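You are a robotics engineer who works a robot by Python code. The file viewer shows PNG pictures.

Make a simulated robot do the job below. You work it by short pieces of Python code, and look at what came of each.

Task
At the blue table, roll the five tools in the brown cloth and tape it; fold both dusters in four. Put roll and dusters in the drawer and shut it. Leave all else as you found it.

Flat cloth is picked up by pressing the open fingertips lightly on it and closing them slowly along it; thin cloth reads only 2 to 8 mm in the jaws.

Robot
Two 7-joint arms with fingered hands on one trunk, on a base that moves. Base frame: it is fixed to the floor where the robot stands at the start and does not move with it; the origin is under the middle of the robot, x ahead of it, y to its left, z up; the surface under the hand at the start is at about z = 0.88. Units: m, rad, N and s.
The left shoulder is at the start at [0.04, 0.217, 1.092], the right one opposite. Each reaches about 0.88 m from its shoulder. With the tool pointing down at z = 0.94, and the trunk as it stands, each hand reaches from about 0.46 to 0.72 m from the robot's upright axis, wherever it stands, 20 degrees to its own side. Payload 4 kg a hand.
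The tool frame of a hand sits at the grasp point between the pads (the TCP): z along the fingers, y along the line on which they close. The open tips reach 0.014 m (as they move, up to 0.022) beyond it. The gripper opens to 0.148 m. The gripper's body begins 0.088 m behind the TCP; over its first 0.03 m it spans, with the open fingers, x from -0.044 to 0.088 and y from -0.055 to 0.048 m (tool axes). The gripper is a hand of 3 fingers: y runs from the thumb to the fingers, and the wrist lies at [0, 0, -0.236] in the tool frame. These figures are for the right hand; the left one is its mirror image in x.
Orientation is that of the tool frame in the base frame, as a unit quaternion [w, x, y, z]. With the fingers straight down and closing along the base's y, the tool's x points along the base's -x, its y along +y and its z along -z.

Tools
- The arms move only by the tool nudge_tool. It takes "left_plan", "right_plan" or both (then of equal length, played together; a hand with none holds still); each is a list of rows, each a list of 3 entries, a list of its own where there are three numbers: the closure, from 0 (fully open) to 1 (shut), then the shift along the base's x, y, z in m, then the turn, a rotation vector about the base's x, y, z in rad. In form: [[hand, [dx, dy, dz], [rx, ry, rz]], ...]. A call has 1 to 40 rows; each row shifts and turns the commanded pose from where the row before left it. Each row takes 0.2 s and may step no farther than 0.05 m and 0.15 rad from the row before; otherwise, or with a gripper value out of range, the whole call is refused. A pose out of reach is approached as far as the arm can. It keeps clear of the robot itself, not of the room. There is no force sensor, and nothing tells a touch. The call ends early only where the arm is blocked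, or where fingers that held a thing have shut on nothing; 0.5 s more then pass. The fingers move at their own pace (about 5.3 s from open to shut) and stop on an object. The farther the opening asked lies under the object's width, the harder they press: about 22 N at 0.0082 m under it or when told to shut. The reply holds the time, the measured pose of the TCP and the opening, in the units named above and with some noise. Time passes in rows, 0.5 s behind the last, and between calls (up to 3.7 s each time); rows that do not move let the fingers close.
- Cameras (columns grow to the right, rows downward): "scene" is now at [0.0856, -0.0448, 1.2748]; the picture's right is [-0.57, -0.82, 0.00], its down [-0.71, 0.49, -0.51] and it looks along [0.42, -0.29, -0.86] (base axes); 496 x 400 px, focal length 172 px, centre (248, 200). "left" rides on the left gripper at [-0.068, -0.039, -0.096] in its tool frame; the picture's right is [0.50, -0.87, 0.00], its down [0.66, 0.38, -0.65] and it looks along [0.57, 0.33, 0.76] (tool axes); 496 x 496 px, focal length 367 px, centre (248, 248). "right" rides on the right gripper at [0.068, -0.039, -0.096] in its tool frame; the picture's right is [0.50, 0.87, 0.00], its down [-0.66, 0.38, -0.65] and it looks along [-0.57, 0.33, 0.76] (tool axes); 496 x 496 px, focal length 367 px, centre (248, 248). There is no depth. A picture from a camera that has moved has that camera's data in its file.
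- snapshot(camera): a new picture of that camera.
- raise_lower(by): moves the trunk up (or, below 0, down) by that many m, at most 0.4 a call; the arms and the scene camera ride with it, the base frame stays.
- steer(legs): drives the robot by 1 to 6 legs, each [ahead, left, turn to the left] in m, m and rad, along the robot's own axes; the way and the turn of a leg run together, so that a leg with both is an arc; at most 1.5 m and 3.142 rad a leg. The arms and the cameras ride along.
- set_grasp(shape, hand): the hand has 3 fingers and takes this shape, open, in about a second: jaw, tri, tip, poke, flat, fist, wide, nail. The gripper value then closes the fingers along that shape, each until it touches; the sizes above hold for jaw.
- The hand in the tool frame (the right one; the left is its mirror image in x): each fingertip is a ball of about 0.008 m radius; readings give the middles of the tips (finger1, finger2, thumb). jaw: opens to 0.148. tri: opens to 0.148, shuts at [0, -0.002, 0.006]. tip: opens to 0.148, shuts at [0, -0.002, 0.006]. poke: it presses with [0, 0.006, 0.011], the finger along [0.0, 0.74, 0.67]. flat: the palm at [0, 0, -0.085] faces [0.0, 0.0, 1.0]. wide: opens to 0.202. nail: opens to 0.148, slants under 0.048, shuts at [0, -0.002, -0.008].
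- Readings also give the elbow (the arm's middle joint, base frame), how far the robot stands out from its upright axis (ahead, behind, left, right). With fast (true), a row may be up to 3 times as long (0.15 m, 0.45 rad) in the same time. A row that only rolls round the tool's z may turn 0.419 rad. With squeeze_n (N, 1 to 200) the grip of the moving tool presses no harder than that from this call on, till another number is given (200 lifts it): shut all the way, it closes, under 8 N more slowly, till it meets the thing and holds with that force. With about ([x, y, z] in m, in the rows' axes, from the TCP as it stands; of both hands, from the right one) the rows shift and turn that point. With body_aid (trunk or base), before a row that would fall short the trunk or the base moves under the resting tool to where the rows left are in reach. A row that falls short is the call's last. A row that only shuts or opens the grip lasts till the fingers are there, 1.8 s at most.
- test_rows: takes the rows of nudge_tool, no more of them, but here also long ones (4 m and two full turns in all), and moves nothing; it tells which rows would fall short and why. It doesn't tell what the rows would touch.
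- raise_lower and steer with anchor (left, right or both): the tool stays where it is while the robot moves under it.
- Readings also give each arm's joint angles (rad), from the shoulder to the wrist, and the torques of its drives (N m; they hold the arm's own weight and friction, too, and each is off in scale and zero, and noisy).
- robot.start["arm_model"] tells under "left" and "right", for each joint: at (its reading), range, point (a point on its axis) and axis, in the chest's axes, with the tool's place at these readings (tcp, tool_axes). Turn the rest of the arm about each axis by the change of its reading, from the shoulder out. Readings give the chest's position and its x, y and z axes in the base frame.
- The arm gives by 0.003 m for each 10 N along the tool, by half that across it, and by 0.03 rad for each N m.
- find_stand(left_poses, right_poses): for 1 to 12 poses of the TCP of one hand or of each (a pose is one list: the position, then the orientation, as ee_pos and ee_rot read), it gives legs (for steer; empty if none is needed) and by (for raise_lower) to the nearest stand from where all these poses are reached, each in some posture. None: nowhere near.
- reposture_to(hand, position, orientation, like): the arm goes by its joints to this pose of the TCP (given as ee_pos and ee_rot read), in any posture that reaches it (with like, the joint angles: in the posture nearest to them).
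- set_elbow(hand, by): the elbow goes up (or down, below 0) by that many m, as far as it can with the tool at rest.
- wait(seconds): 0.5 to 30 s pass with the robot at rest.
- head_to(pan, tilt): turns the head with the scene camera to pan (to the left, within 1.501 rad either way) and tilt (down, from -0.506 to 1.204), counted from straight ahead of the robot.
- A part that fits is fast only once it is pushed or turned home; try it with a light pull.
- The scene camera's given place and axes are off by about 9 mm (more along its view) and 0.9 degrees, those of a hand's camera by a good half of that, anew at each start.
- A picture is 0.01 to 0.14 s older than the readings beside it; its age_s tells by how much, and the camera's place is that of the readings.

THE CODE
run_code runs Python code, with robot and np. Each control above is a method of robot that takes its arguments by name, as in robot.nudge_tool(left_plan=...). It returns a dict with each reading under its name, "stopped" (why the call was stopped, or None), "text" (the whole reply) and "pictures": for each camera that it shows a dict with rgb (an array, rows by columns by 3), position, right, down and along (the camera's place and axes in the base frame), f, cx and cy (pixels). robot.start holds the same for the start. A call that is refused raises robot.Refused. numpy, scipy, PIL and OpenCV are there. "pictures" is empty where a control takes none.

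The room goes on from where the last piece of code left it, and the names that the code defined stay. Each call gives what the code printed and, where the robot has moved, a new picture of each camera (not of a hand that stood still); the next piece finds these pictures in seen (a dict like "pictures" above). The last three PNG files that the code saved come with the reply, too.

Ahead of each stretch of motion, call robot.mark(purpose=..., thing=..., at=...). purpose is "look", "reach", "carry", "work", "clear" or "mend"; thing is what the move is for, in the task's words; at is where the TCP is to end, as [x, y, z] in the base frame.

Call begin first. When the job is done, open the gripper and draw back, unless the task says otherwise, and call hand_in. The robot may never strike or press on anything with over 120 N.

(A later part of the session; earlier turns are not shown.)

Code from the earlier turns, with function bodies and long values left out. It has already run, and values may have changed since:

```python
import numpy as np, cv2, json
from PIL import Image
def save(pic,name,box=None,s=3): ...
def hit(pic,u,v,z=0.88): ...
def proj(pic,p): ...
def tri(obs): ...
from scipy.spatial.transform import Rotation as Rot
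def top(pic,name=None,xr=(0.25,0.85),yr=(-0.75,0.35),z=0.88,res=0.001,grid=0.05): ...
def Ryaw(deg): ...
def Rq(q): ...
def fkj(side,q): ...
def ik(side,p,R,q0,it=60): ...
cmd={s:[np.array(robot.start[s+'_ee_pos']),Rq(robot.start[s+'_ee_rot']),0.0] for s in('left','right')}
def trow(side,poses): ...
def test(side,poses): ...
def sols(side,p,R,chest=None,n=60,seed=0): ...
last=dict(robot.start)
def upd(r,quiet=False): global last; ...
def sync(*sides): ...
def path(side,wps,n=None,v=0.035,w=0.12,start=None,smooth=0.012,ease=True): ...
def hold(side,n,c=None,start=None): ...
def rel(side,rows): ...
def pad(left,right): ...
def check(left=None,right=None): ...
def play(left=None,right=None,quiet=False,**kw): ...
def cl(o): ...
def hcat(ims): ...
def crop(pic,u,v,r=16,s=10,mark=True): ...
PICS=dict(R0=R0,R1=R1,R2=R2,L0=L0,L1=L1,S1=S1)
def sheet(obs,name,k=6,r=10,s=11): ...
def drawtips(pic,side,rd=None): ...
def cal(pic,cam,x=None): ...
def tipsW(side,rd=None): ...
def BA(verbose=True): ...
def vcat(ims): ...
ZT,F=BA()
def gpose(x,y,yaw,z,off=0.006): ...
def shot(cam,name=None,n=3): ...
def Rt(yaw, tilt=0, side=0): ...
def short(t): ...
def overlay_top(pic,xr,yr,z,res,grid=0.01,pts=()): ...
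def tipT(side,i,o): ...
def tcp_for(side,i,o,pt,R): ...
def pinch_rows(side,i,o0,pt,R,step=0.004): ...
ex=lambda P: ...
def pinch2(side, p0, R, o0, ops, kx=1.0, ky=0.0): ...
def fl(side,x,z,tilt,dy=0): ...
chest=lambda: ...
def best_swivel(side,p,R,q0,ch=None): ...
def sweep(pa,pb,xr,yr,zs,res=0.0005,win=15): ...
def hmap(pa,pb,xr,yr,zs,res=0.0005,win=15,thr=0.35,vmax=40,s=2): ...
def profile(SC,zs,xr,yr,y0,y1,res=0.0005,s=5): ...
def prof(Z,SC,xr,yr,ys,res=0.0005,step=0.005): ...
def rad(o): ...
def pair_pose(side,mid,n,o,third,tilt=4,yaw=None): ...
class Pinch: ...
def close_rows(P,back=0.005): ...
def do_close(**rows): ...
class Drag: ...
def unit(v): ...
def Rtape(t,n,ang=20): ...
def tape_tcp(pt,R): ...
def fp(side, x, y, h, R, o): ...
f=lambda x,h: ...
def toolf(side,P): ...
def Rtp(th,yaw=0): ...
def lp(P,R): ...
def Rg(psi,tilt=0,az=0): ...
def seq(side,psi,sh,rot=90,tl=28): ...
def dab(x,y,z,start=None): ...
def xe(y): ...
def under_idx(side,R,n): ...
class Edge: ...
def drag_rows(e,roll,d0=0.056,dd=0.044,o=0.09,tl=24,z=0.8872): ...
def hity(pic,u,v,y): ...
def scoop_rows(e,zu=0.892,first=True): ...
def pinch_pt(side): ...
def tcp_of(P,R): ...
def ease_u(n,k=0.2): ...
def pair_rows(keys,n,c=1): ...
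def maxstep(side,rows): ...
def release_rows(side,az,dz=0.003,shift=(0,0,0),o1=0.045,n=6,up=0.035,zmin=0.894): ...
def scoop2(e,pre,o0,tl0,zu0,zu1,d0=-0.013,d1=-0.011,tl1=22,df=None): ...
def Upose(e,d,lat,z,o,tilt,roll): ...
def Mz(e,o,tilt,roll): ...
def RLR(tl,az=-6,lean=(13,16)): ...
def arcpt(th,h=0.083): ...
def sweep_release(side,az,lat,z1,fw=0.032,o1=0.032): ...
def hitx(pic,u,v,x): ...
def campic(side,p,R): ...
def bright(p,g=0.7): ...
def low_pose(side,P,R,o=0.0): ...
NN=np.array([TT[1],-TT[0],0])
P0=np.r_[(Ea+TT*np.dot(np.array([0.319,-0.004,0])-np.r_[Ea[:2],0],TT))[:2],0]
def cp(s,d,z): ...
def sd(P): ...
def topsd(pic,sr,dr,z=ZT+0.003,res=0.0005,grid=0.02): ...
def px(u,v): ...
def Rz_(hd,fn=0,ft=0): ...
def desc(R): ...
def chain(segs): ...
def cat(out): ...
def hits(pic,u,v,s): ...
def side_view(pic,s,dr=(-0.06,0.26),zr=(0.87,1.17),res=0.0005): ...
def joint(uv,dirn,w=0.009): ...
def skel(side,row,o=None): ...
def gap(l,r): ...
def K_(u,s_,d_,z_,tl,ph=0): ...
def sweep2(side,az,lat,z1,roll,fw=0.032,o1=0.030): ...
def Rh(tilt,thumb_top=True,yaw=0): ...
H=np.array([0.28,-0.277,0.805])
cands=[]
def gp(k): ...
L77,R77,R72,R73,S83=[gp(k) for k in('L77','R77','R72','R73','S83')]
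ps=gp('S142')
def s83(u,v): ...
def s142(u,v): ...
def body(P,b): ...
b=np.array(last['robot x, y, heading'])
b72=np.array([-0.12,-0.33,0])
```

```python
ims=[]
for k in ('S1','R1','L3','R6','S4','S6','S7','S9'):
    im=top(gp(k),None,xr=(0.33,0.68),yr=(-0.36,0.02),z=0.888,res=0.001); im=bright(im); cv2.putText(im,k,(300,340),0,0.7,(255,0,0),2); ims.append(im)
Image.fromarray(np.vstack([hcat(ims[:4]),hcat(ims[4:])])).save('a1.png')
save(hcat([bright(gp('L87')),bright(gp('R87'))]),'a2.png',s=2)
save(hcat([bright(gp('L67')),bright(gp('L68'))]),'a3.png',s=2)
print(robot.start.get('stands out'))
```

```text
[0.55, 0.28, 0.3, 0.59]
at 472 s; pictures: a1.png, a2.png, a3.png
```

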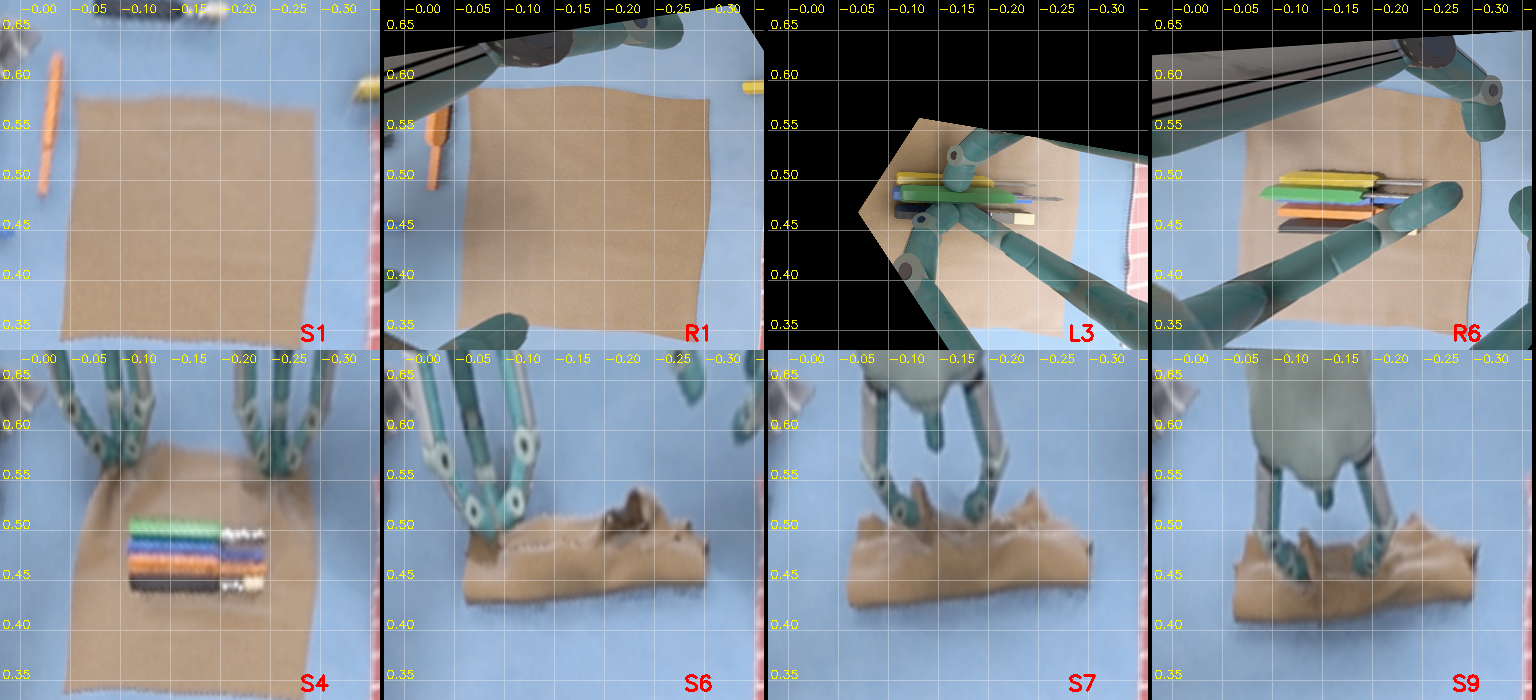

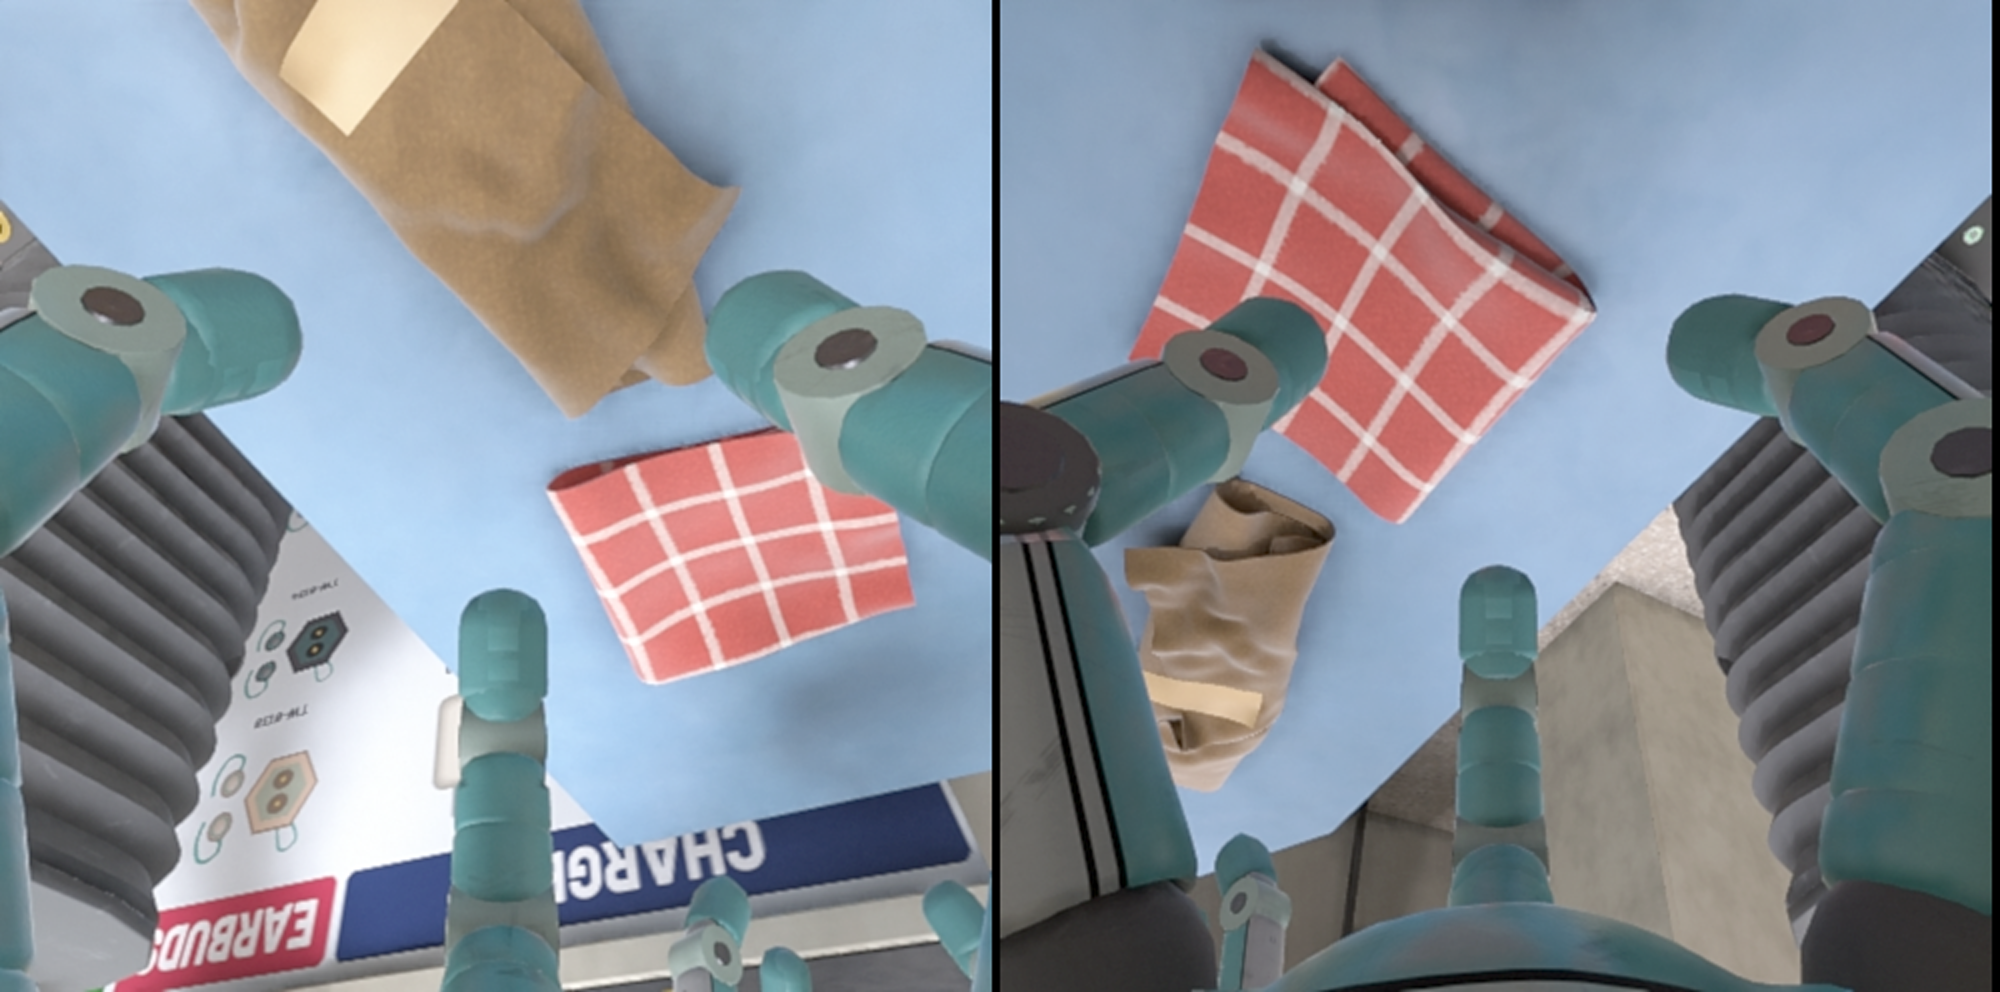

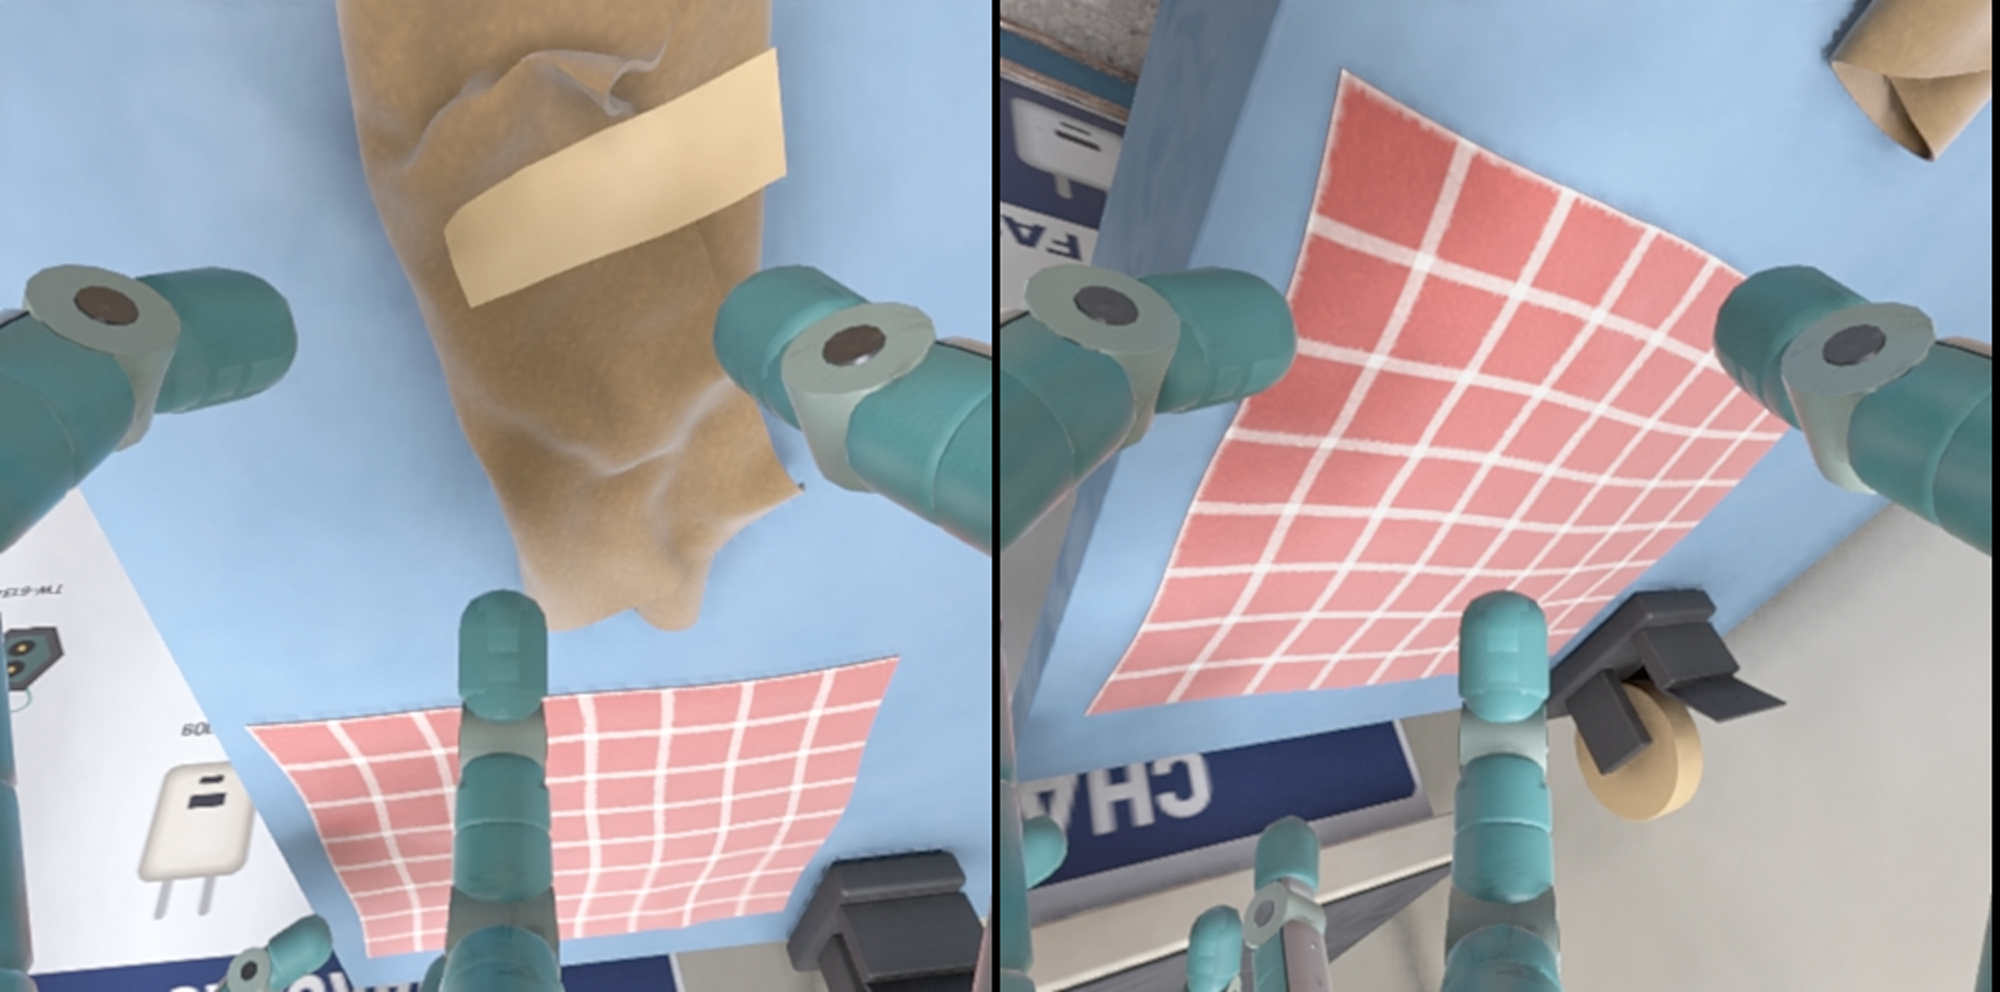

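```python
B0=np.array(last['robot x, y, heading'])
def emu(rows,nb):
    Q=Rot.from_euler('z',B0[2]-nb[2]).as_matrix(); o=np.array([nb[0],nb[1],0]); o0=np.array([B0[0],B0[1],0])
    return [(Q@(p-o)+o0,Q@R,c) for p,R,c in rows]
def Rw(hd,fx=0,fy=0):
    """tool y heading hd; fingers lean fx deg toward +x and fy deg toward +y"""
    z=np.array([np.tan(np.radians(fx)),np.tan(np.radians(fy)),-1.]); z/=np.linalg.norm(z)
    ax=np.cross([0,0,-1.],z); a=np.linalg.norm(ax)
    Q=Rot.from_rotvec(ax/a*np.arcsin(a)).as_matrix() if a>1e-9 else np.eye(3)
    return Q@Ryaw(hd-90)
def tr(side,wps,nb,n=36):
    rows=path(side,emu(wps,nb),n=n,smooth=0,ease=False); return check(**{side:rows}).split('\n')[0][:230]
A=np.array
for nb in ((-0.0226,0.2424,-0.262),(0.0,0.22,-0.15)):
    print('== base',nb)
    for tl in (45,60):
        Rg_=Rh(tl,False,-1.7)
        print('pull',tl,tr('right',[(A([0.33,-0.2,0.99]),Rw(45,25,0),.7),(A([0.24,-0.277,0.85]),Rg_,.7),(A([0.288,-0.277,0.803]),Rg_,.7),(A([-0.02,-0.268,0.803]),Rg_,.7)],nb))
    print('roll R',tr('right',[(A([0.45,-0.2,0.99]),Rw(180,0,10),.5),(A([0.46,-0.275,0.894]),Rw(270,0,15),.5),(A([0.4,-0.275,0.96]),Rw(270,0,15),.5),(A([0.14,-0.3,0.93]),Rw(270,0,15),.5),(A([0.14,-0.3,0.79]),Rw(270,0,15),.5)],nb))
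    print('roll L',tr('left',[(A([0.45,0.0,0.99]),Rw(150,0,-10),.5),(A([0.45,-0.08,0.894]),Rw(90,0,-20),.5),(A([0.4,-0.08,0.96]),Rw(90,0,-20),.5),(A([0.14,-0.1,0.93]),Rw(90,0,-10),.5),(A([0.14,-0.1,0.79]),Rw(90,0,-10),.5)],nb))
    print('red R',tr('right',[(A([0.41,-0.4,0.95]),Rw(120,10,0),.5),(A([0.41,-0.4,0.895]),Rw(115,10,0),.5),(A([0.27,-0.4,1.0]),Rw(120,5,0),.5),(A([0.15,-0.4,0.79]),Rw(120,10,0),.5)],nb))
    print('grey L',tr('left',[(cp(0.16,0.11,0.895),Rw(213,10,0),.5),(A([0.3,-0.1,1.03]),Rw(240,5,0),.5),(A([0.27,-0.12,0.9]),Rw(240,5,0),.5),(A([0.15,-0.12,0.79]),Rw(240,10,0),.5)],nb))
```

```text
== base (-0.0226, 0.2424, -0.262)
pull 45 every row is in reach
pull 60 every row is in reach
roll R every row is in reach
roll L left hand would fall short: row 10, 11, 12, 13, 14, 15, 16, 17, 18, 19, 20, 21, 32 (row 10: the arm would meet the other arm; short by 0.026 m and 0.105 rad; no clear posture reaches the last pose from here; it does with the base 
red R every row is in reach
grey L left hand would fall short: row 15, 16, 17, 18, 19, 20, 21, 22, 23, 24 (row 15: the arm would meet the other arm; short by 0.021 m and 0.035 rad; no clear posture reaches the last pose from here; it does with the base -0.141 m ahe
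== base (0.0, 0.22, -0.15)
pull 45 every row is in reach
pull 60 every row is in reach
roll R every row is in reach
roll L left hand would fall short: row 11, 12, 13, 14, 15, 16, 17, 18, 19, 20, 21, 28, 29, 30, 31, 32 (row 11: the arm would meet the other arm; short by 0.004 m and 0.017 rad; no clear posture reaches the last pose from here; it does wi
red R every row is in reach
grey L left hand would fall short: row 15, 16, 17, 18, 19, 20, 21, 22, 23, 24 (row 15: the arm would meet the other arm; short by 0.008 m and 0.017 rad; no clear posture reaches the last pose from here; it does with the base -0.141 m ahe
at 472 s; pictures: scene
```

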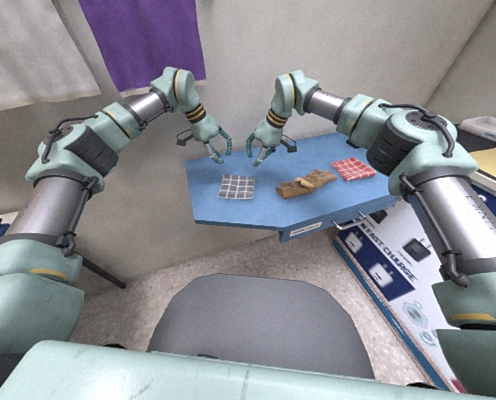

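```python
def tr2(wl,wr,nb,k=8):
    L=[];R_=[]; sl=cmd['left'];sr=cmd['right']
    for a,b in zip(emu(wl,nb),emu(wr,nb)):
        L+=path('left',[a],n=k,smooth=0,ease=False,start=sl); R_+=path('right',[b],n=k,smooth=0,ease=False,start=sr); sl=a;sr=b
    return ' || '.join(l[:260] for l in check(L,R_).split('\n') if 'fingertips' not in l)
for nb in ((-0.0226,0.2424,-0.262),(-0.0226,0.2424,-0.468),(-0.05,0.27,-0.6)):
    print('== base',nb)
    for xx in (0.14,0.24):
      print('roll',xx,tr2([(A([0.45,0.0,0.99]),Rw(150,0,-10),.5),(A([0.45,-0.08,0.894]),Rw(90,0,-20),.5),(A([0.4,-0.08,0.96]),Rw(90,0,-20),.5),(A([xx,-0.1,0.93]),Rw(90,0,-15),.5),(A([xx,-0.1,0.79]),Rw(90,0,-15),.5)],
       [(A([0.45,-0.28,0.99]),Rw(180,0,10),.5),(A([0.46,-0.275,0.894]),Rw(270,0,15),.5),(A([0.41,-0.275,0.96]),Rw(270,0,15),.5),(A([xx,-0.3,0.93]),Rw(270,0,15),.5),(A([xx,-0.3,0.79]),Rw(270,0,15),.5)],nb))
    print('pads',tr2([(cp(0.16,0.11,0.895),Rw(213,10,0),.5),(A([0.3,-0.1,1.03]),Rw(240,5,0),.5),(A([0.27,-0.12,0.9]),Rw(240,5,0),.5),(A([0.15,-0.12,0.79]),Rw(240,10,0),.5)],
       [(A([0.41,-0.4,0.895]),Rw(115,10,0),.5),(A([0.3,-0.4,1.03]),Rw(120,5,0),.5),(A([0.27,-0.4,0.9]),Rw(120,5,0),.5),(A([0.15,-0.4,0.79]),Rw(120,10,0),.5)],nb))
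```

```text
== base (-0.0226, 0.2424, -0.262)
roll 0.14 left hand would fall short: row 32, 33, 34, 35, 36, 37, 38, 39, 40 (row 32: joint 2 at its end (1 is at the shoulder); short by 0.029 m and 0.017 rad; no clear posture reaches the last pose from here; it does with the base -0.1 m ahead and 0.0 to the left; it 
roll 0.24 every row is in reach
pads left hand would fall short: row 16, 17, 18, 19, 20, 21, 22, 23, 24, 25, 26, 27, 28, 29, 30, 31, 32 (row 16: joint 2 at its end (1 is at the shoulder); short by 0.033 m and 0.052 rad; no clear posture reaches the last pose from here; it does with the base -0.14
== base (-0.0226, 0.2424, -0.468)
roll 0.14 right hand would fall short: row 15, 16 (row 15: the arm is stretched; short by 0.003 m and 0.052 rad; another posture of the arm reaches the last pose; with body_aid the robot looks for a place from which the rows are in reach)
roll 0.24 right hand would fall short: row 15, 16 (row 15: the arm is stretched; short by 0.003 m and 0.052 rad; another posture of the arm reaches the last pose; with body_aid the robot looks for a place from which the rows are in reach)
pads left hand would fall short: row 29, 30, 31, 32 (row 29: joint 2 at its end (1 is at the shoulder); short by 0.011 m and 0.017 rad; no clear posture reaches the last pose from here; it does with the base -0.071 m ahead and -0.071 to the left; it does with the t
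== base (-0.05, 0.27, -0.6)
roll 0.14 right hand would fall short: row 4, 5, 6, 7, 8, 9, 10, 11, 12, 13, 14, 15, 16, 17, 18, 19, 20, 21, 22, 23, 24, 25 (row 4: the arm is stretched; short by 0.024 m and 0.175 rad; another posture of the arm reaches the last pose; with body_aid the robot looks for 
roll 0.24 right hand would fall short: row 4, 5, 6, 7, 8, 9, 10, 11, 12, 13, 14, 15, 16, 17, 18, 19, 20, 21, 22, 23, 24, 25, 26 (row 4: the arm is stretched; short by 0.024 m and 0.175 rad; another posture of the arm reaches the last pose; with body_aid the robot looks 
pads right hand would fall short: row 6, 7, 8 (row 6: the arm is stretched; short by 0.034 m and 0.052 rad; another posture of the arm reaches the last pose; with body_aid the robot looks for a place from which the rows are in reach)
at 472 s; pictures: scene
```

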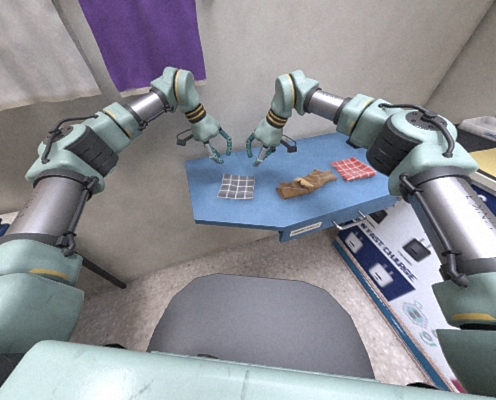

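```python
robot.mark(purpose='reach',thing='drawer',at=[0.288,-0.277,0.806])
r=robot.steer(legs=[[0,0,0.2]],anchor='both'); upd(r); sync()
print(r['text'][:300])
B0=np.array(last['robot x, y, heading'])
```

```text
t=474.1 stopped: None | base [-0.0216, 0.2417, -0.272] chest [-0.0151, 0.2392, 1.0989]
  left [0.6306 0.0879 0.9673] err mm [ 1.5 -2.2  0.5] rot [0.1 0.1 0.1] open 0.0317 q [ 1.67  0.13 -1.41  0.71 -1.93  1.81  0.84]
     tips [[0.6105, 0.0971, 0.9601], [0.6313, 0.0652, 0.9703], [0.6503, 0.0965, 0.9572]] tau [28.11, -0.85, 3.0, -0.32, 0.47, -0.05, -0.11]
  right [ 0.5698 -0.0232  0.9636] err mm [-3.  -0.2  1.3] rot [ 0.1 -0.1  0.2] open 0.0302 q [ 1.74  0.47 -1.61  1.28 -1.8   1.51  1.6 ]
     tips [[0.5504, -0.0116, 0.9547], [0.5898, -0.0095, 0.9674], [0.5748, -0.0433, 0.9527]] tau [20.63, -0.18, 7.72, -0.7, 0.19, -0.12, 0.01]
clock: 474.1
left_ee_pos: [0.6306, 0.0879, 0.9673]
left_ee_rot: [0.171, 0.855, -0.484, 0.072]
left_opening: 0.0317
left_shape: jaw
left_fingertips: [[-0.02, 0.0112, 0.0042], [0.0195, 0.0108, 0.0054], [0.0004, -0.0231, 0.0054]]
left_joint angles: [1.672, 0.133, -1.414, 0.709, -1.93, 1.81, 0.836]
left
at 474 s; pictures: scene
```

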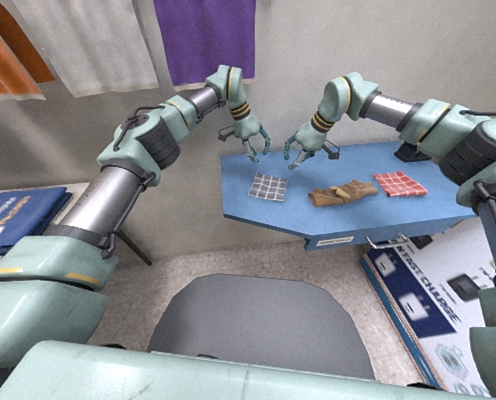

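```python
def tclear(side,rows):
    m=9
    for r_ in rows:
        P,rs=skel(side,r_); dx=np.maximum(0,np.maximum(0.303+0.024*(P[:,1]+0.35)-P[:,0],-( (P-P0)@NN)-0.003)); dz=np.maximum(0,np.maximum(P[:,2]-ZT,0.85-P[:,2]))
        m=min(m,(np.hypot(dx,dz)-rs).min())
    return round(m,4)
RHd=Rh(62,False,-1.7); BAR=A([0.2815,-0.277,0.807])
pre=BAR-0.05*RHd[:,2]+0.007*RHd[:,1]
R_=path('right',[(A([0.36,-0.17,0.985]),Rw(50,25,8),cl(0.042)),(A([0.235,-0.262,0.90]),Rh(55,False,8),cl(0.042)),(pre,RHd,cl(0.042))],n=28,smooth=0.03)
print(tclear('right',R_),maxstep('right',R_)); txt=check(None,R_); print(txt)
if txt.startswith('every'):
    robot.mark(purpose='look',thing='drawer',at=cmd['right'][0].tolist())
    upd(robot.head_to(pan=-0.62,tilt=0.85),True)
    robot.mark(purpose='reach',thing='drawer',at=pre.tolist())
    play(None,R_); print(last['right_elbow'])
    pr=shot('right','R143'); ps=shot('scene','S143')
    save(bright(pr),'a1.png',s=2); save(bright(ps),'a2.png',s=2)
```

```text
0.038 (np.float64(0.026), np.float64(0.088))
every row is in reach
right fingertips at the last pose, as now bent (base frame): [[0.253, -0.254, 0.845], [0.252, -0.294, 0.845], [0.236, -0.274, 0.814]]
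t=482.4 stopped: None | base [-0.0216, 0.2417, -0.272] chest [-0.0179, 0.2386, 1.0992]
  left [0.6298 0.0875 0.9671] err mm [-0.8 -0.4 -0.2] rot [0. 0. 0.] open 0.0317 q [ 1.67  0.13 -1.4   0.69 -1.94  1.82  0.82]
     tips [[0.6097, 0.0967, 0.9599], [0.6305, 0.0648, 0.9701], [0.6495, 0.0961, 0.957]] tau [27.7, 0.61, 2.76, -0.62, 0.33, -0.08, -0.05]
  right [ 0.2418 -0.2745  0.8369] err mm [1.1 1.3 0.2] rot [0.  0.2 0.1] open 0.0418 q [ 2.36  2.22 -2.5   2.28 -2.26  0.69  2.96]
     tips [[0.2548, -0.2498, 0.847], [0.2532, -0.2998, 0.8465], [0.2331, -0.2743, 0.808]] tau [1.1, -9.38, 6.43, 4.95, 0.0, -0.48, 0.09]
[-0.245, -0.233, 0.935]
at 482 s; pictures: scene, right, a1.png, a2.png
```

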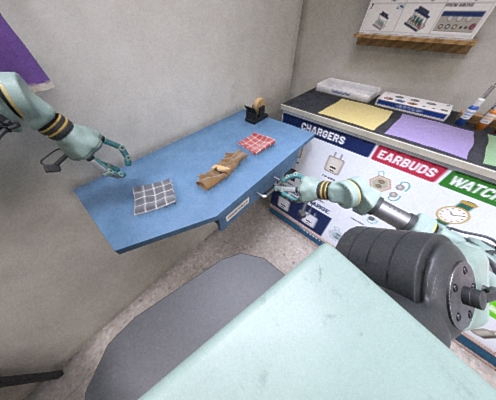

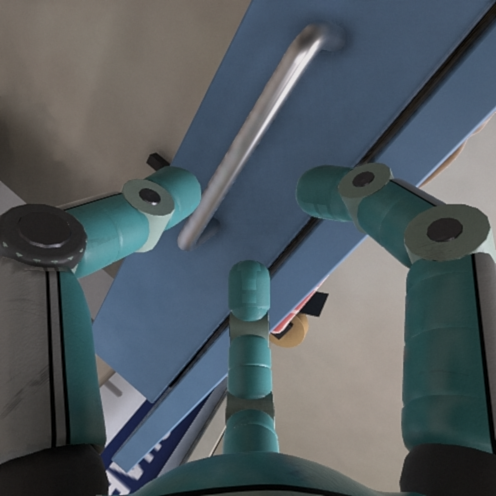

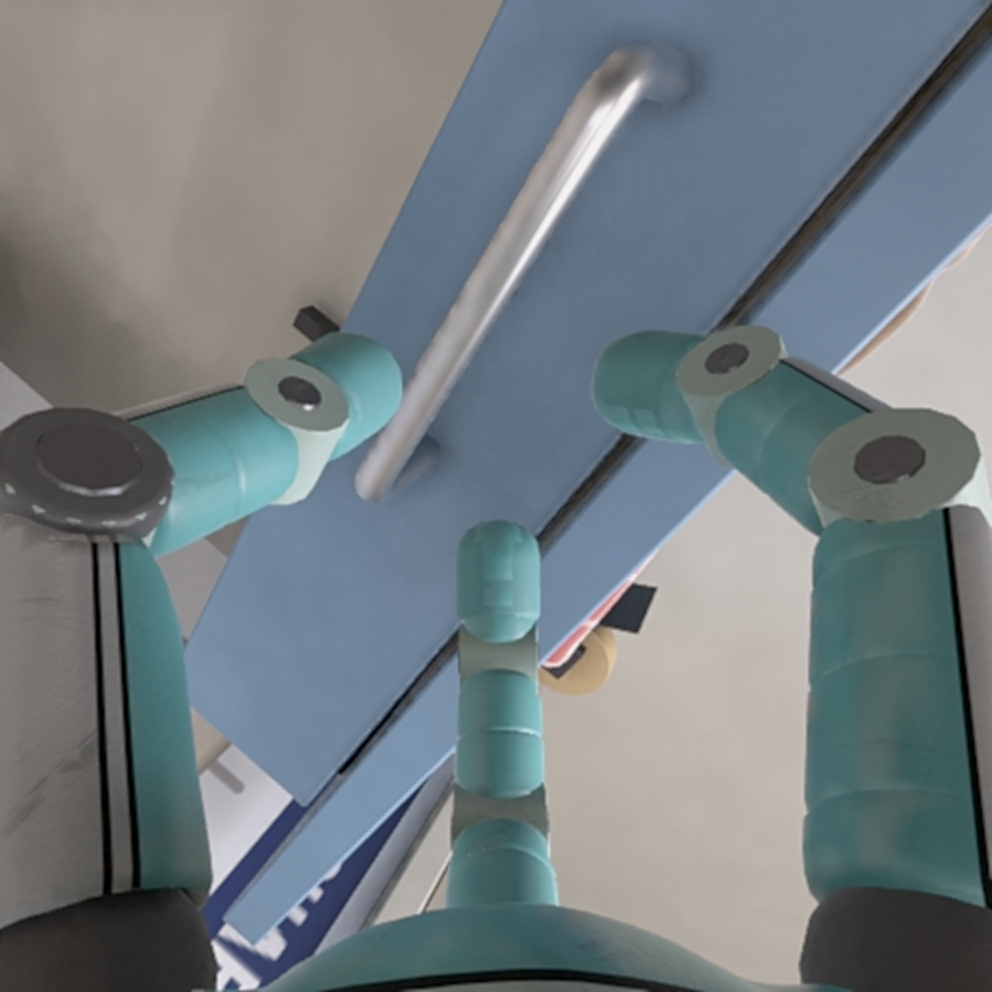

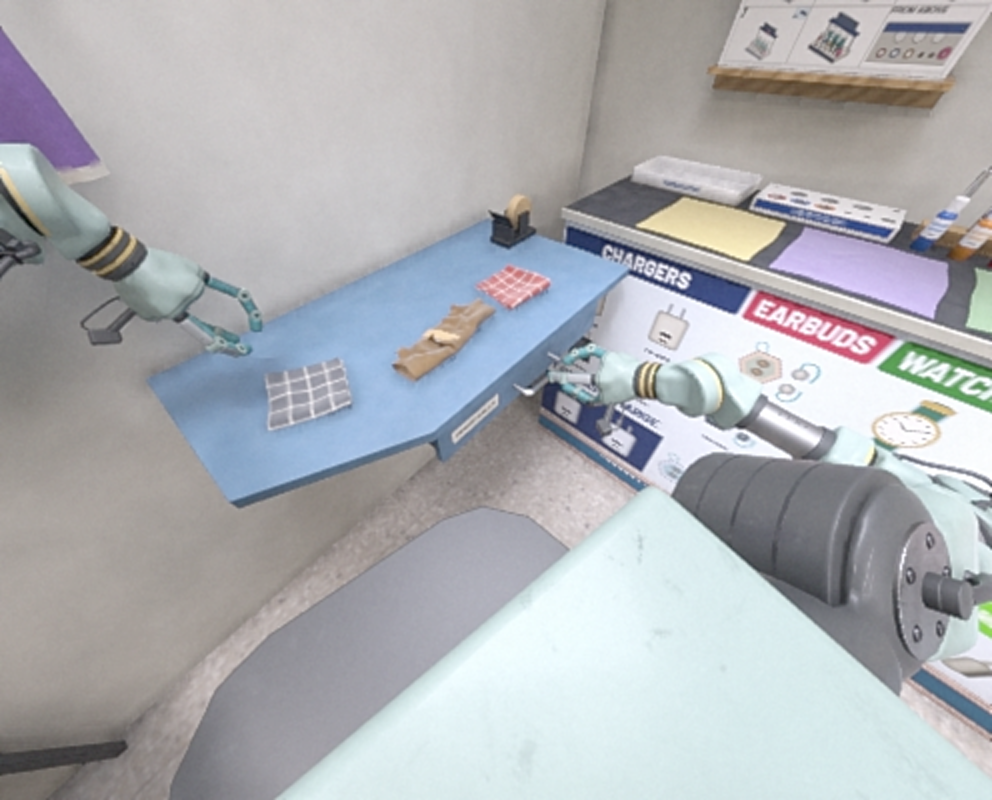

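```python
for uv in ((291,65),(250,134),(215,194),(190,235)):
    print([hitx(pr,*uv,x).round(4).tolist() for x in (0.278,0.2815,0.285)])
print('roots',tri([(pr,333,38),(R77,392,323)]),tri([(pr,210,229),(R77,345,228),(L77,161,189)]))
print('front top',[hitx(pr,*uv,0.316).round(3).tolist() for uv in ((490,3),(360,160),(160,394))],'bottom',[hitx(pr,*uv,0.316).round(3).tolist() for uv in ((250,2),(172,165),(95,335))])
pull=A([-1,0.03,0]); pull/=np.linalg.norm(pull)
g=BAR+0.008*RHd[:,2]
for tl_end in (62,50,70):
    R_=path('right',[(g,RHd,0.7)],n=4); R_+=path('right',[(g+pull*0.32,Rh(tl_end,False,-1.7),1)],n=32,start=R_[-1],ease=False)
    print(tl_end,check(None,R_).split('\n')[0][:400])
```

```text
[[0.278, -0.2291, 0.8086], [0.2815, -0.2297, 0.8076], [0.285, -0.2304, 0.8066]]
[[0.278, -0.2599, 0.8088], [0.2815, -0.2613, 0.8078], [0.285, -0.2627, 0.8068]]
[[0.278, -0.2939, 0.8093], [0.2815, -0.2961, 0.8083], [0.285, -0.2983, 0.8073]]
[[0.278, -0.3231, 0.8092], [0.2815, -0.326, 0.8082], [0.285, -0.329, 0.8072]]
roots (array([ 0.3184, -0.2178,  0.8069]), [[-1.1, -0.1], [-0.1, 0.5]]) (array([ 0.3125, -0.3354,  0.8075]), [[0.6, -3.8], [1.6, -0.1], [-0.8, 3.9]])
front top [[0.316, -0.178, 0.85], [0.316, -0.25, 0.851], [0.316, -0.522, 0.851]] bottom [[0.316, -0.226, 0.766], [0.316, -0.322, 0.766], [0.316, -0.521, 0.771]]
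62 right hand would fall short: row 3, 4 (row 3: joint 2, 3 at its end (1 is at the shoulder); short by 0.004 m and 0.0 rad; another posture of the arm reaches the last pose; with body_aid the robot looks for a place from which the rows are in reach)
50 right hand would fall short: row 3, 4 (row 3: joint 2, 3 at its end (1 is at the shoulder); short by 0.004 m and 0.0 rad; another posture of the arm reaches the last pose; with body_aid the robot looks for a place from which the rows are in reach)
70 right hand would fall short: row 3, 4 (row 3: joint 2, 3 at its end (1 is at the shoulder); short by 0.004 m and 0.0 rad; another posture of the arm reaches the last pose; with body_aid the robot looks for a place from which the rows are in reach)
at 482 s; pictures: scene
```

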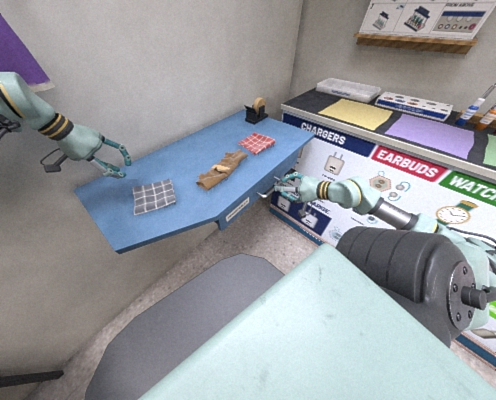

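```python
BAR=A([0.2805,-0.277,0.808])
for tl in (48,55,62,70):
  for yw in (-10,-1.7,6):
    Rg_=Rh(tl,False,yw); g=BAR+0.008*Rg_[:,2]
    R_=path('right',[(g,Rg_,0.7)],n=8); R_+=path('right',[(g+pull*0.32,Rg_,1)],n=32,start=R_[-1],ease=False)
    print(tl,yw,check(None,R_).split('\n')[0][:190])
am=robot.start['arm_model']['right']; print(am)
```

```text
48 -10 right hand would fall short: row 6, 7 (row 6: joint 1, 2, 3 at its end (1 is at the shoulder); short by 0.011 m and 0.052 rad; another posture of the arm reaches the last pose; with body_aid
48 -1.7 right hand would fall short: row 6, 7 (row 6: joint 1, 2, 3 at its end (1 is at the shoulder); short by 0.004 m and 0.017 rad; another posture of the arm reaches the last pose; with body_aid
48 6 right hand would fall short: row 7 (row 7: joint 1, 3 at its end (1 is at the shoulder); short by 0.008 m and 0.035 rad; another posture of the arm reaches the last pose; with body_aid the r
55 -10 right hand would fall short: row 6, 7 (row 6: joint 2, 3 at its end (1 is at the shoulder); short by 0.009 m and 0.035 rad; another posture of the arm reaches the last pose; with body_aid th
55 -1.7 right hand would fall short: row 7 (row 7: joint 2, 3 at its end (1 is at the shoulder); short by 0.009 m and 0.017 rad; another posture of the arm reaches the last pose; with body_aid the r
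55 6 every row is in reach
62 -10 right hand would fall short: row 5, 6, 7 (row 5: joint 2, 3 at its end (1 is at the shoulder); short by 0.005 m and 0.017 rad; another posture of the arm reaches the last pose; with body_aid
62 -1.7 right hand would fall short: row 7 (row 7: joint 2, 3 at its end (1 is at the shoulder); short by 0.01 m and 0.0 rad; another posture of the arm reaches the last pose; with body_aid the robo
62 6 every row is in reach
70 -10 right hand would fall short: row 5, 6, 7 (row 5: joint 2, 3 at its end (1 is at the shoulder); short by 0.008 m and 0.017 rad; another posture of the arm reaches the last pose; with body_aid
70 -1.7 right hand would fall short: row 6, 7 (row 6: joint 2, 3 at its end (1 is at the shoulder); short by 0.008 m and 0.017 rad; another posture of the arm reaches the last pose; with body_aid th
70 6 right hand would fall short: row 7 (row 7: joint 2, 3 at its end (1 is at the shoulder); short by 0.003 m and 0.0 rad; another posture of the arm reaches the last pose; with body_aid the rob
{'at': [-0.1103, 2.32775, 0.05271, 1.57027, -1.38387, 1.80676, 1.04214], 'range': [[-1.15192, 2.96706], [-0.40143, 2.56563], [-2.56563, 2.56563], [0.03491, 2.51327], [-2.86234, 2.86234], [-2.86234, 2.86234], [-3.00197, 3.00197]], 'point': [[0.0358, -0.1443, 0.0012], [0.0358, -0.2144, 0.0014], [0.0438, -0.2939, 0.0763], [0.0925, -0.4784, 0.2492], [0.1833, -0.497, 0.2637], [0.3716, -0.4903, 0.2509], [0.372, -0.4904, 0.1959]], 'axis': [[0.0, -1.0, 0.0019], [-0.9943, 0.0002, 0.1063], [0.073, -0.7257, 0.6842], [0.0248, 0.6871, 0.7261], [0.9971, 0.0357, -0.0679], [0.441, 0.7459, -0.4992], [0.0071, -0.0029, -1.0]], 'slides': [False, False, False, False, False, False, False], 'tcp': [0.3733, -0.491, 0.0152], 'tool_axes': [[-1.0, 0.0009, -0.0071], [0.0009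, 1.0, -0.0028], [0.0071, -0.0029, -1.0]]}
at 482 s; pictures: scene
```

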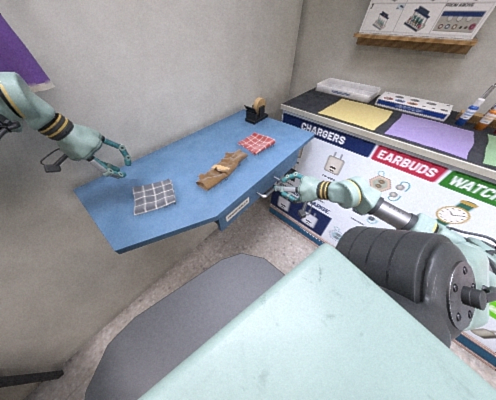

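```python
def fk(side,q,rd=None):
    rd=rd or last; m=robot.start['arm_model'][side]; Rm=np.eye(3); t=np.zeros(3); Ps=[];As=[]
    for j in range(7):
        a=A(m['axis'][j]);a=a/np.linalg.norm(a); p=A(m['point'][j]); Ps.append(Rm@p+t); As.append(Rm@a)
        Q=Rot.from_rotvec(a*(q[j]-m['at'][j])).as_matrix(); t=Rm@(p-Q@p)+t; Rm=Rm@Q
    C=A(rd['chest axes']).T; c=A(rd['chest position']); T=A(m['tool_axes']).T
    return C@(Rm@A(m['tcp'])+t)+c,C@Rm@T,A(Ps)@C.T+c,A(As)@C.T
q0=A(last['right_joint angles']); p_,R__,Ps,As=fk('right',q0); print(p_,last['right_ee_pos'],Ps[3],last['right_elbow'],np.abs(R__-Rq(last['right_ee_rot'])).max())
def ik(side,q,p,R,it=60,centre=0.0):
    rg=A(robot.start['arm_model'][side]['range']); q=A(q,float)
    for k in range(it):
        pp,RR,Ps,As=fk(side,q); u,_,vt=np.linalg.svd(RR); RR=u@vt
        e=np.r_[p-pp,0.3*Rot.from_matrix(R@RR.T).as_rotvec()]; J=np.vstack([np.cross(As,pp-Ps).T,0.3*As.T])
        Ji=J.T@np.linalg.inv(J@J.T+1e-4*np.eye(6)); x=(q-rg.mean(1))/((rg[:,1]-rg[:,0])/2)
        dq=Ji@e-centre*(np.eye(7)-np.linalg.pinv(J)@J)@(x**7)
        q=np.clip(q+dq*min(1,0.3/max(1e-9,np.abs(dq).max())),rg[:,0],rg[:,1])
    return q,np.linalg.norm(e),Ps[3]
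for psi,tl in ((-90,62),(-30,68),(30,62),(30,50)):
    Rg_=Rot.from_euler('z',-1.7,degrees=True).as_matrix()@Rg(psi,tl,0); g=BAR+0.008*Rg_[:,2]
    R_=path('right',[(BAR-0.035*Rg_[:,2],Rg_,0.7)],n=16,ease=False); R_+=path('right',[(g,Rg_,0.7)],n=5,start=R_[-1]); R_+=path('right',[(g+pull*0.32,Rg_,1)],n=16,start=R_[-1],ease=False)
    print('psi',psi,tl,check(None,R_).split('\n')[0][:190]); q=q0
    for k,r_ in enumerate(R_):
        q,e,el=ik('right',q,r_[0],r_[1],it=15,centre=0.03)
        if k in (15,20,26,31,36): print('   ',k,q.round(2),round(e,4),el.round(2))
```

```text
[ 0.2392 -0.2721  0.8401] [0.2418, -0.2745, 0.8369] [-0.2456 -0.233   0.9357] [-0.245, -0.233, 0.935] 0.00631093417490171
psi -90 62 right hand would fall short: row 20, 21 (row 20: joint 2, 3 at its end (1 is at the shoulder); short by 0.009 m and 0.0 rad; another posture of the arm reaches the last pose; with body_aid t
    15 [ 2.63  2.44 -2.52  2.23 -2.28  1.02  2.63] 0.0 [-0.21 -0.19  0.85]
    20 [ 2.84  2.55 -2.57  2.15 -2.4   1.16  2.51] 0.0231 [-0.16 -0.17  0.81]
    26 [ 2.3   2.52 -2.36  2.24 -1.95  0.81  2.41] 0.0 [-0.29 -0.15  0.89]
    31 [ 1.88  2.56 -2.25  2.19 -1.27  0.58  1.86] 0.0003 [-0.36 -0.12  0.99]
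    36 [ 1.54  2.57 -2.27  2.05 -0.48  0.69  0.97] 0.0147 [-0.38 -0.11  1.09]
psi -30 68 right hand would fall short: row 19, 20, 21 (row 19: joint 2, 3 at its end (1 is at the shoulder); short by 0.005 m and 0.0 rad; another posture of the arm reaches the last pose; with body_a
    15 [ 2.44  2.33 -2.57  2.19 -2.13  0.57  1.73] 0.0181 [-0.24 -0.21  0.9 ]
    20 [ 2.77  2.56 -2.57  2.12 -2.26  0.94  1.44] 0.0324 [-0.18 -0.16  0.82]
    26 [ 2.21  2.48 -2.43  2.19 -1.68  0.53  1.24] 0.0 [-0.3  -0.15  0.92]
    31 [ 1.89  2.57 -2.3   2.14 -0.97  0.56  0.5 ] 0.0077 [-0.36 -0.12  0.99]
    36 [ 1.57  2.57 -2.34  1.98 -0.3   0.78 -0.33] 0.0079 [-0.38 -0.11  1.08]
psi 30 62 right hand would fall short: row 20, 21 (row 20: joint 2, 3 at its end (1 is at the shoulder); short by 0.009 m and 0.0 rad; another posture of the arm reaches the last pose; with body_aid t
    15 [ 2.18  2.03 -2.57  2.23 -2.52  0.4   1.36] 0.0022 [-0.23 -0.27  1.  ]
    20 [ 2.3   1.91 -2.57  2.18 -2.86  0.36  1.78] 0.1218 [-0.19 -0.3   1.01]
    26 [ 1.79  2.14 -2.41  2.24 -2.35  0.1   1.26] 0.0 [-0.29 -0.24  1.04]
    31 [ 1.27  2.18 -2.3   2.19 -2.1  -0.44  1.22] 0.0 [-0.31 -0.23  1.14]
    36 [ 1.01  2.2  -2.42  2.05 -2.05 -0.94  1.35] 0.0 [-0.3  -0.23  1.19]
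psi 30 50 every row is in reach
    15 [ 1.67  1.78 -2.11  2.27 -2.57  0.53  1.61] 0.0 [-0.19 -0.31  1.08]
    20 [ 1.64  1.63 -2.19  2.18 -2.84  0.48  1.95] 0.0 [-0.13 -0.33  1.08]
    26 [ 1.57  2.02 -2.17  2.3  -2.49  0.33  1.45] 0.0 [-0.26 -0.27  1.08]
    31 [ 1.17  2.19 -2.11  2.29 -2.14 -0.1   1.19] 0.0 [-0.3  -0.23  1.16]
    36 [ 0.82  2.22 -2.23  2.16 -2.04 -0.67  1.26] 0.0 [-0.28 -0.23  1.22]
at 482 s; pictures: scene
```

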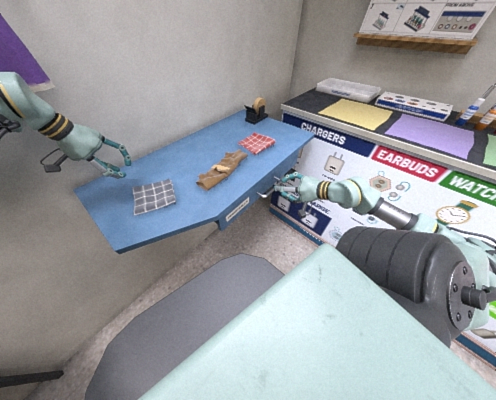

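```python
for psi,tl,yw in ((-90,58,8),(-90,58,11),(-90,52,10),(-90,45,12),(30,50,-1.7),(30,45,-1.7),(30,50,6)):
    Rg_=Rot.from_euler('z',yw,degrees=True).as_matrix()@Rg(psi,tl,0); g=BAR+0.014*Rg_[:,2]
    R_=path('right',[(BAR-0.035*Rg_[:,2],Rg_,0.7)],n=16 if psi>0 else 4,ease=False); R_+=path('right',[(g,Rg_,0.7)],n=8,start=R_[-1]); R_+=path('right',[(g+pull*0.32,Rg_,1)],n=16,start=R_[-1],ease=False)
    print('psi',psi,tl,yw,check(None,R_).split('\n')[0][:150])
H=A([-0.45,-0.15,1.0]); c_=[]
for k in PICS:
    q=gp(k)
    if np.dot(H-q['position'],q['along'])>0.05:
        uv=proj(q,H); h_,w_=q['rgb'].shape[:2]
        if 10<uv[0]<w_-10 and 10<uv[1]<h_-10: c_.append((k,np.round(uv).astype(int).tolist()))
print(c_)
ims=[]
for k,uv in c_[::max(1,len(c_)//6)][:6]:
    im=bright(gp(k)).copy(); cv2.circle(im,tuple(uv),8,(255,0,0),2); cv2.putText(im,k,(5,20),0,0.6,(255,0,0),2); ims.append(im)
if ims: Image.fromarray(hcat(ims[:3])).save('a1.png')
if len(ims)>3: Image.fromarray(hcat(ims[3:])).save('a2.png')
```

```text
psi -90 58 8 every row is in reach
psi -90 58 11 every row is in reach
psi -90 52 10 right hand would fall short: row 11 (row 11: joint 3, 7 at its end (1 is at the shoulder); short by 0.008 m and 0.0 rad; another posture of the arm re
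psi -90 45 12 every row is in reach
psi 30 50 -1.7 every row is in reach
psi 30 45 -1.7 every row is in reach
psi 30 50 6 every row is in reach
[]
at 482 s; pictures: scene
```

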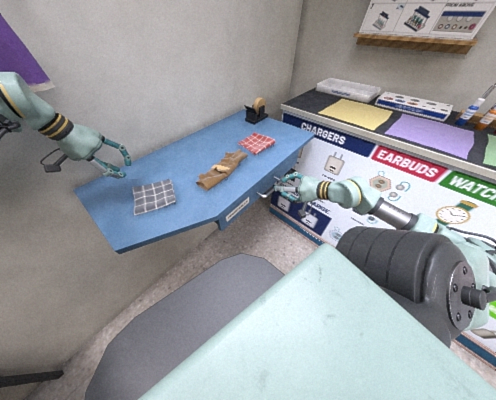

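```python
robot.mark(purpose='look',thing='drawer',at=cmd['right'][0].tolist())
upd(robot.head_to(pan=-1.5,tilt=0.6),True)
pb=shot('scene','S144'); im=cv2.resize(bright(pb),None,fx=2,fy=2,interpolation=cv2.INTER_CUBIC)
for P in ([-0.45,-0.12,1.0],[-0.45,-0.12,0.0],[-0.6,-0.3,0.0],[-0.6,-0.3,1.0],[-0.245,-0.233,0.935]):
    u,v=proj(pb,P); cv2.circle(im,(int(2*u),int(2*v)),8,(255,0,0) if P[2]>0.5 else (0,0,255),2)
Image.fromarray(im).save('a1.png')
```

```text
at 484 s; pictures: scene, a1.png
```

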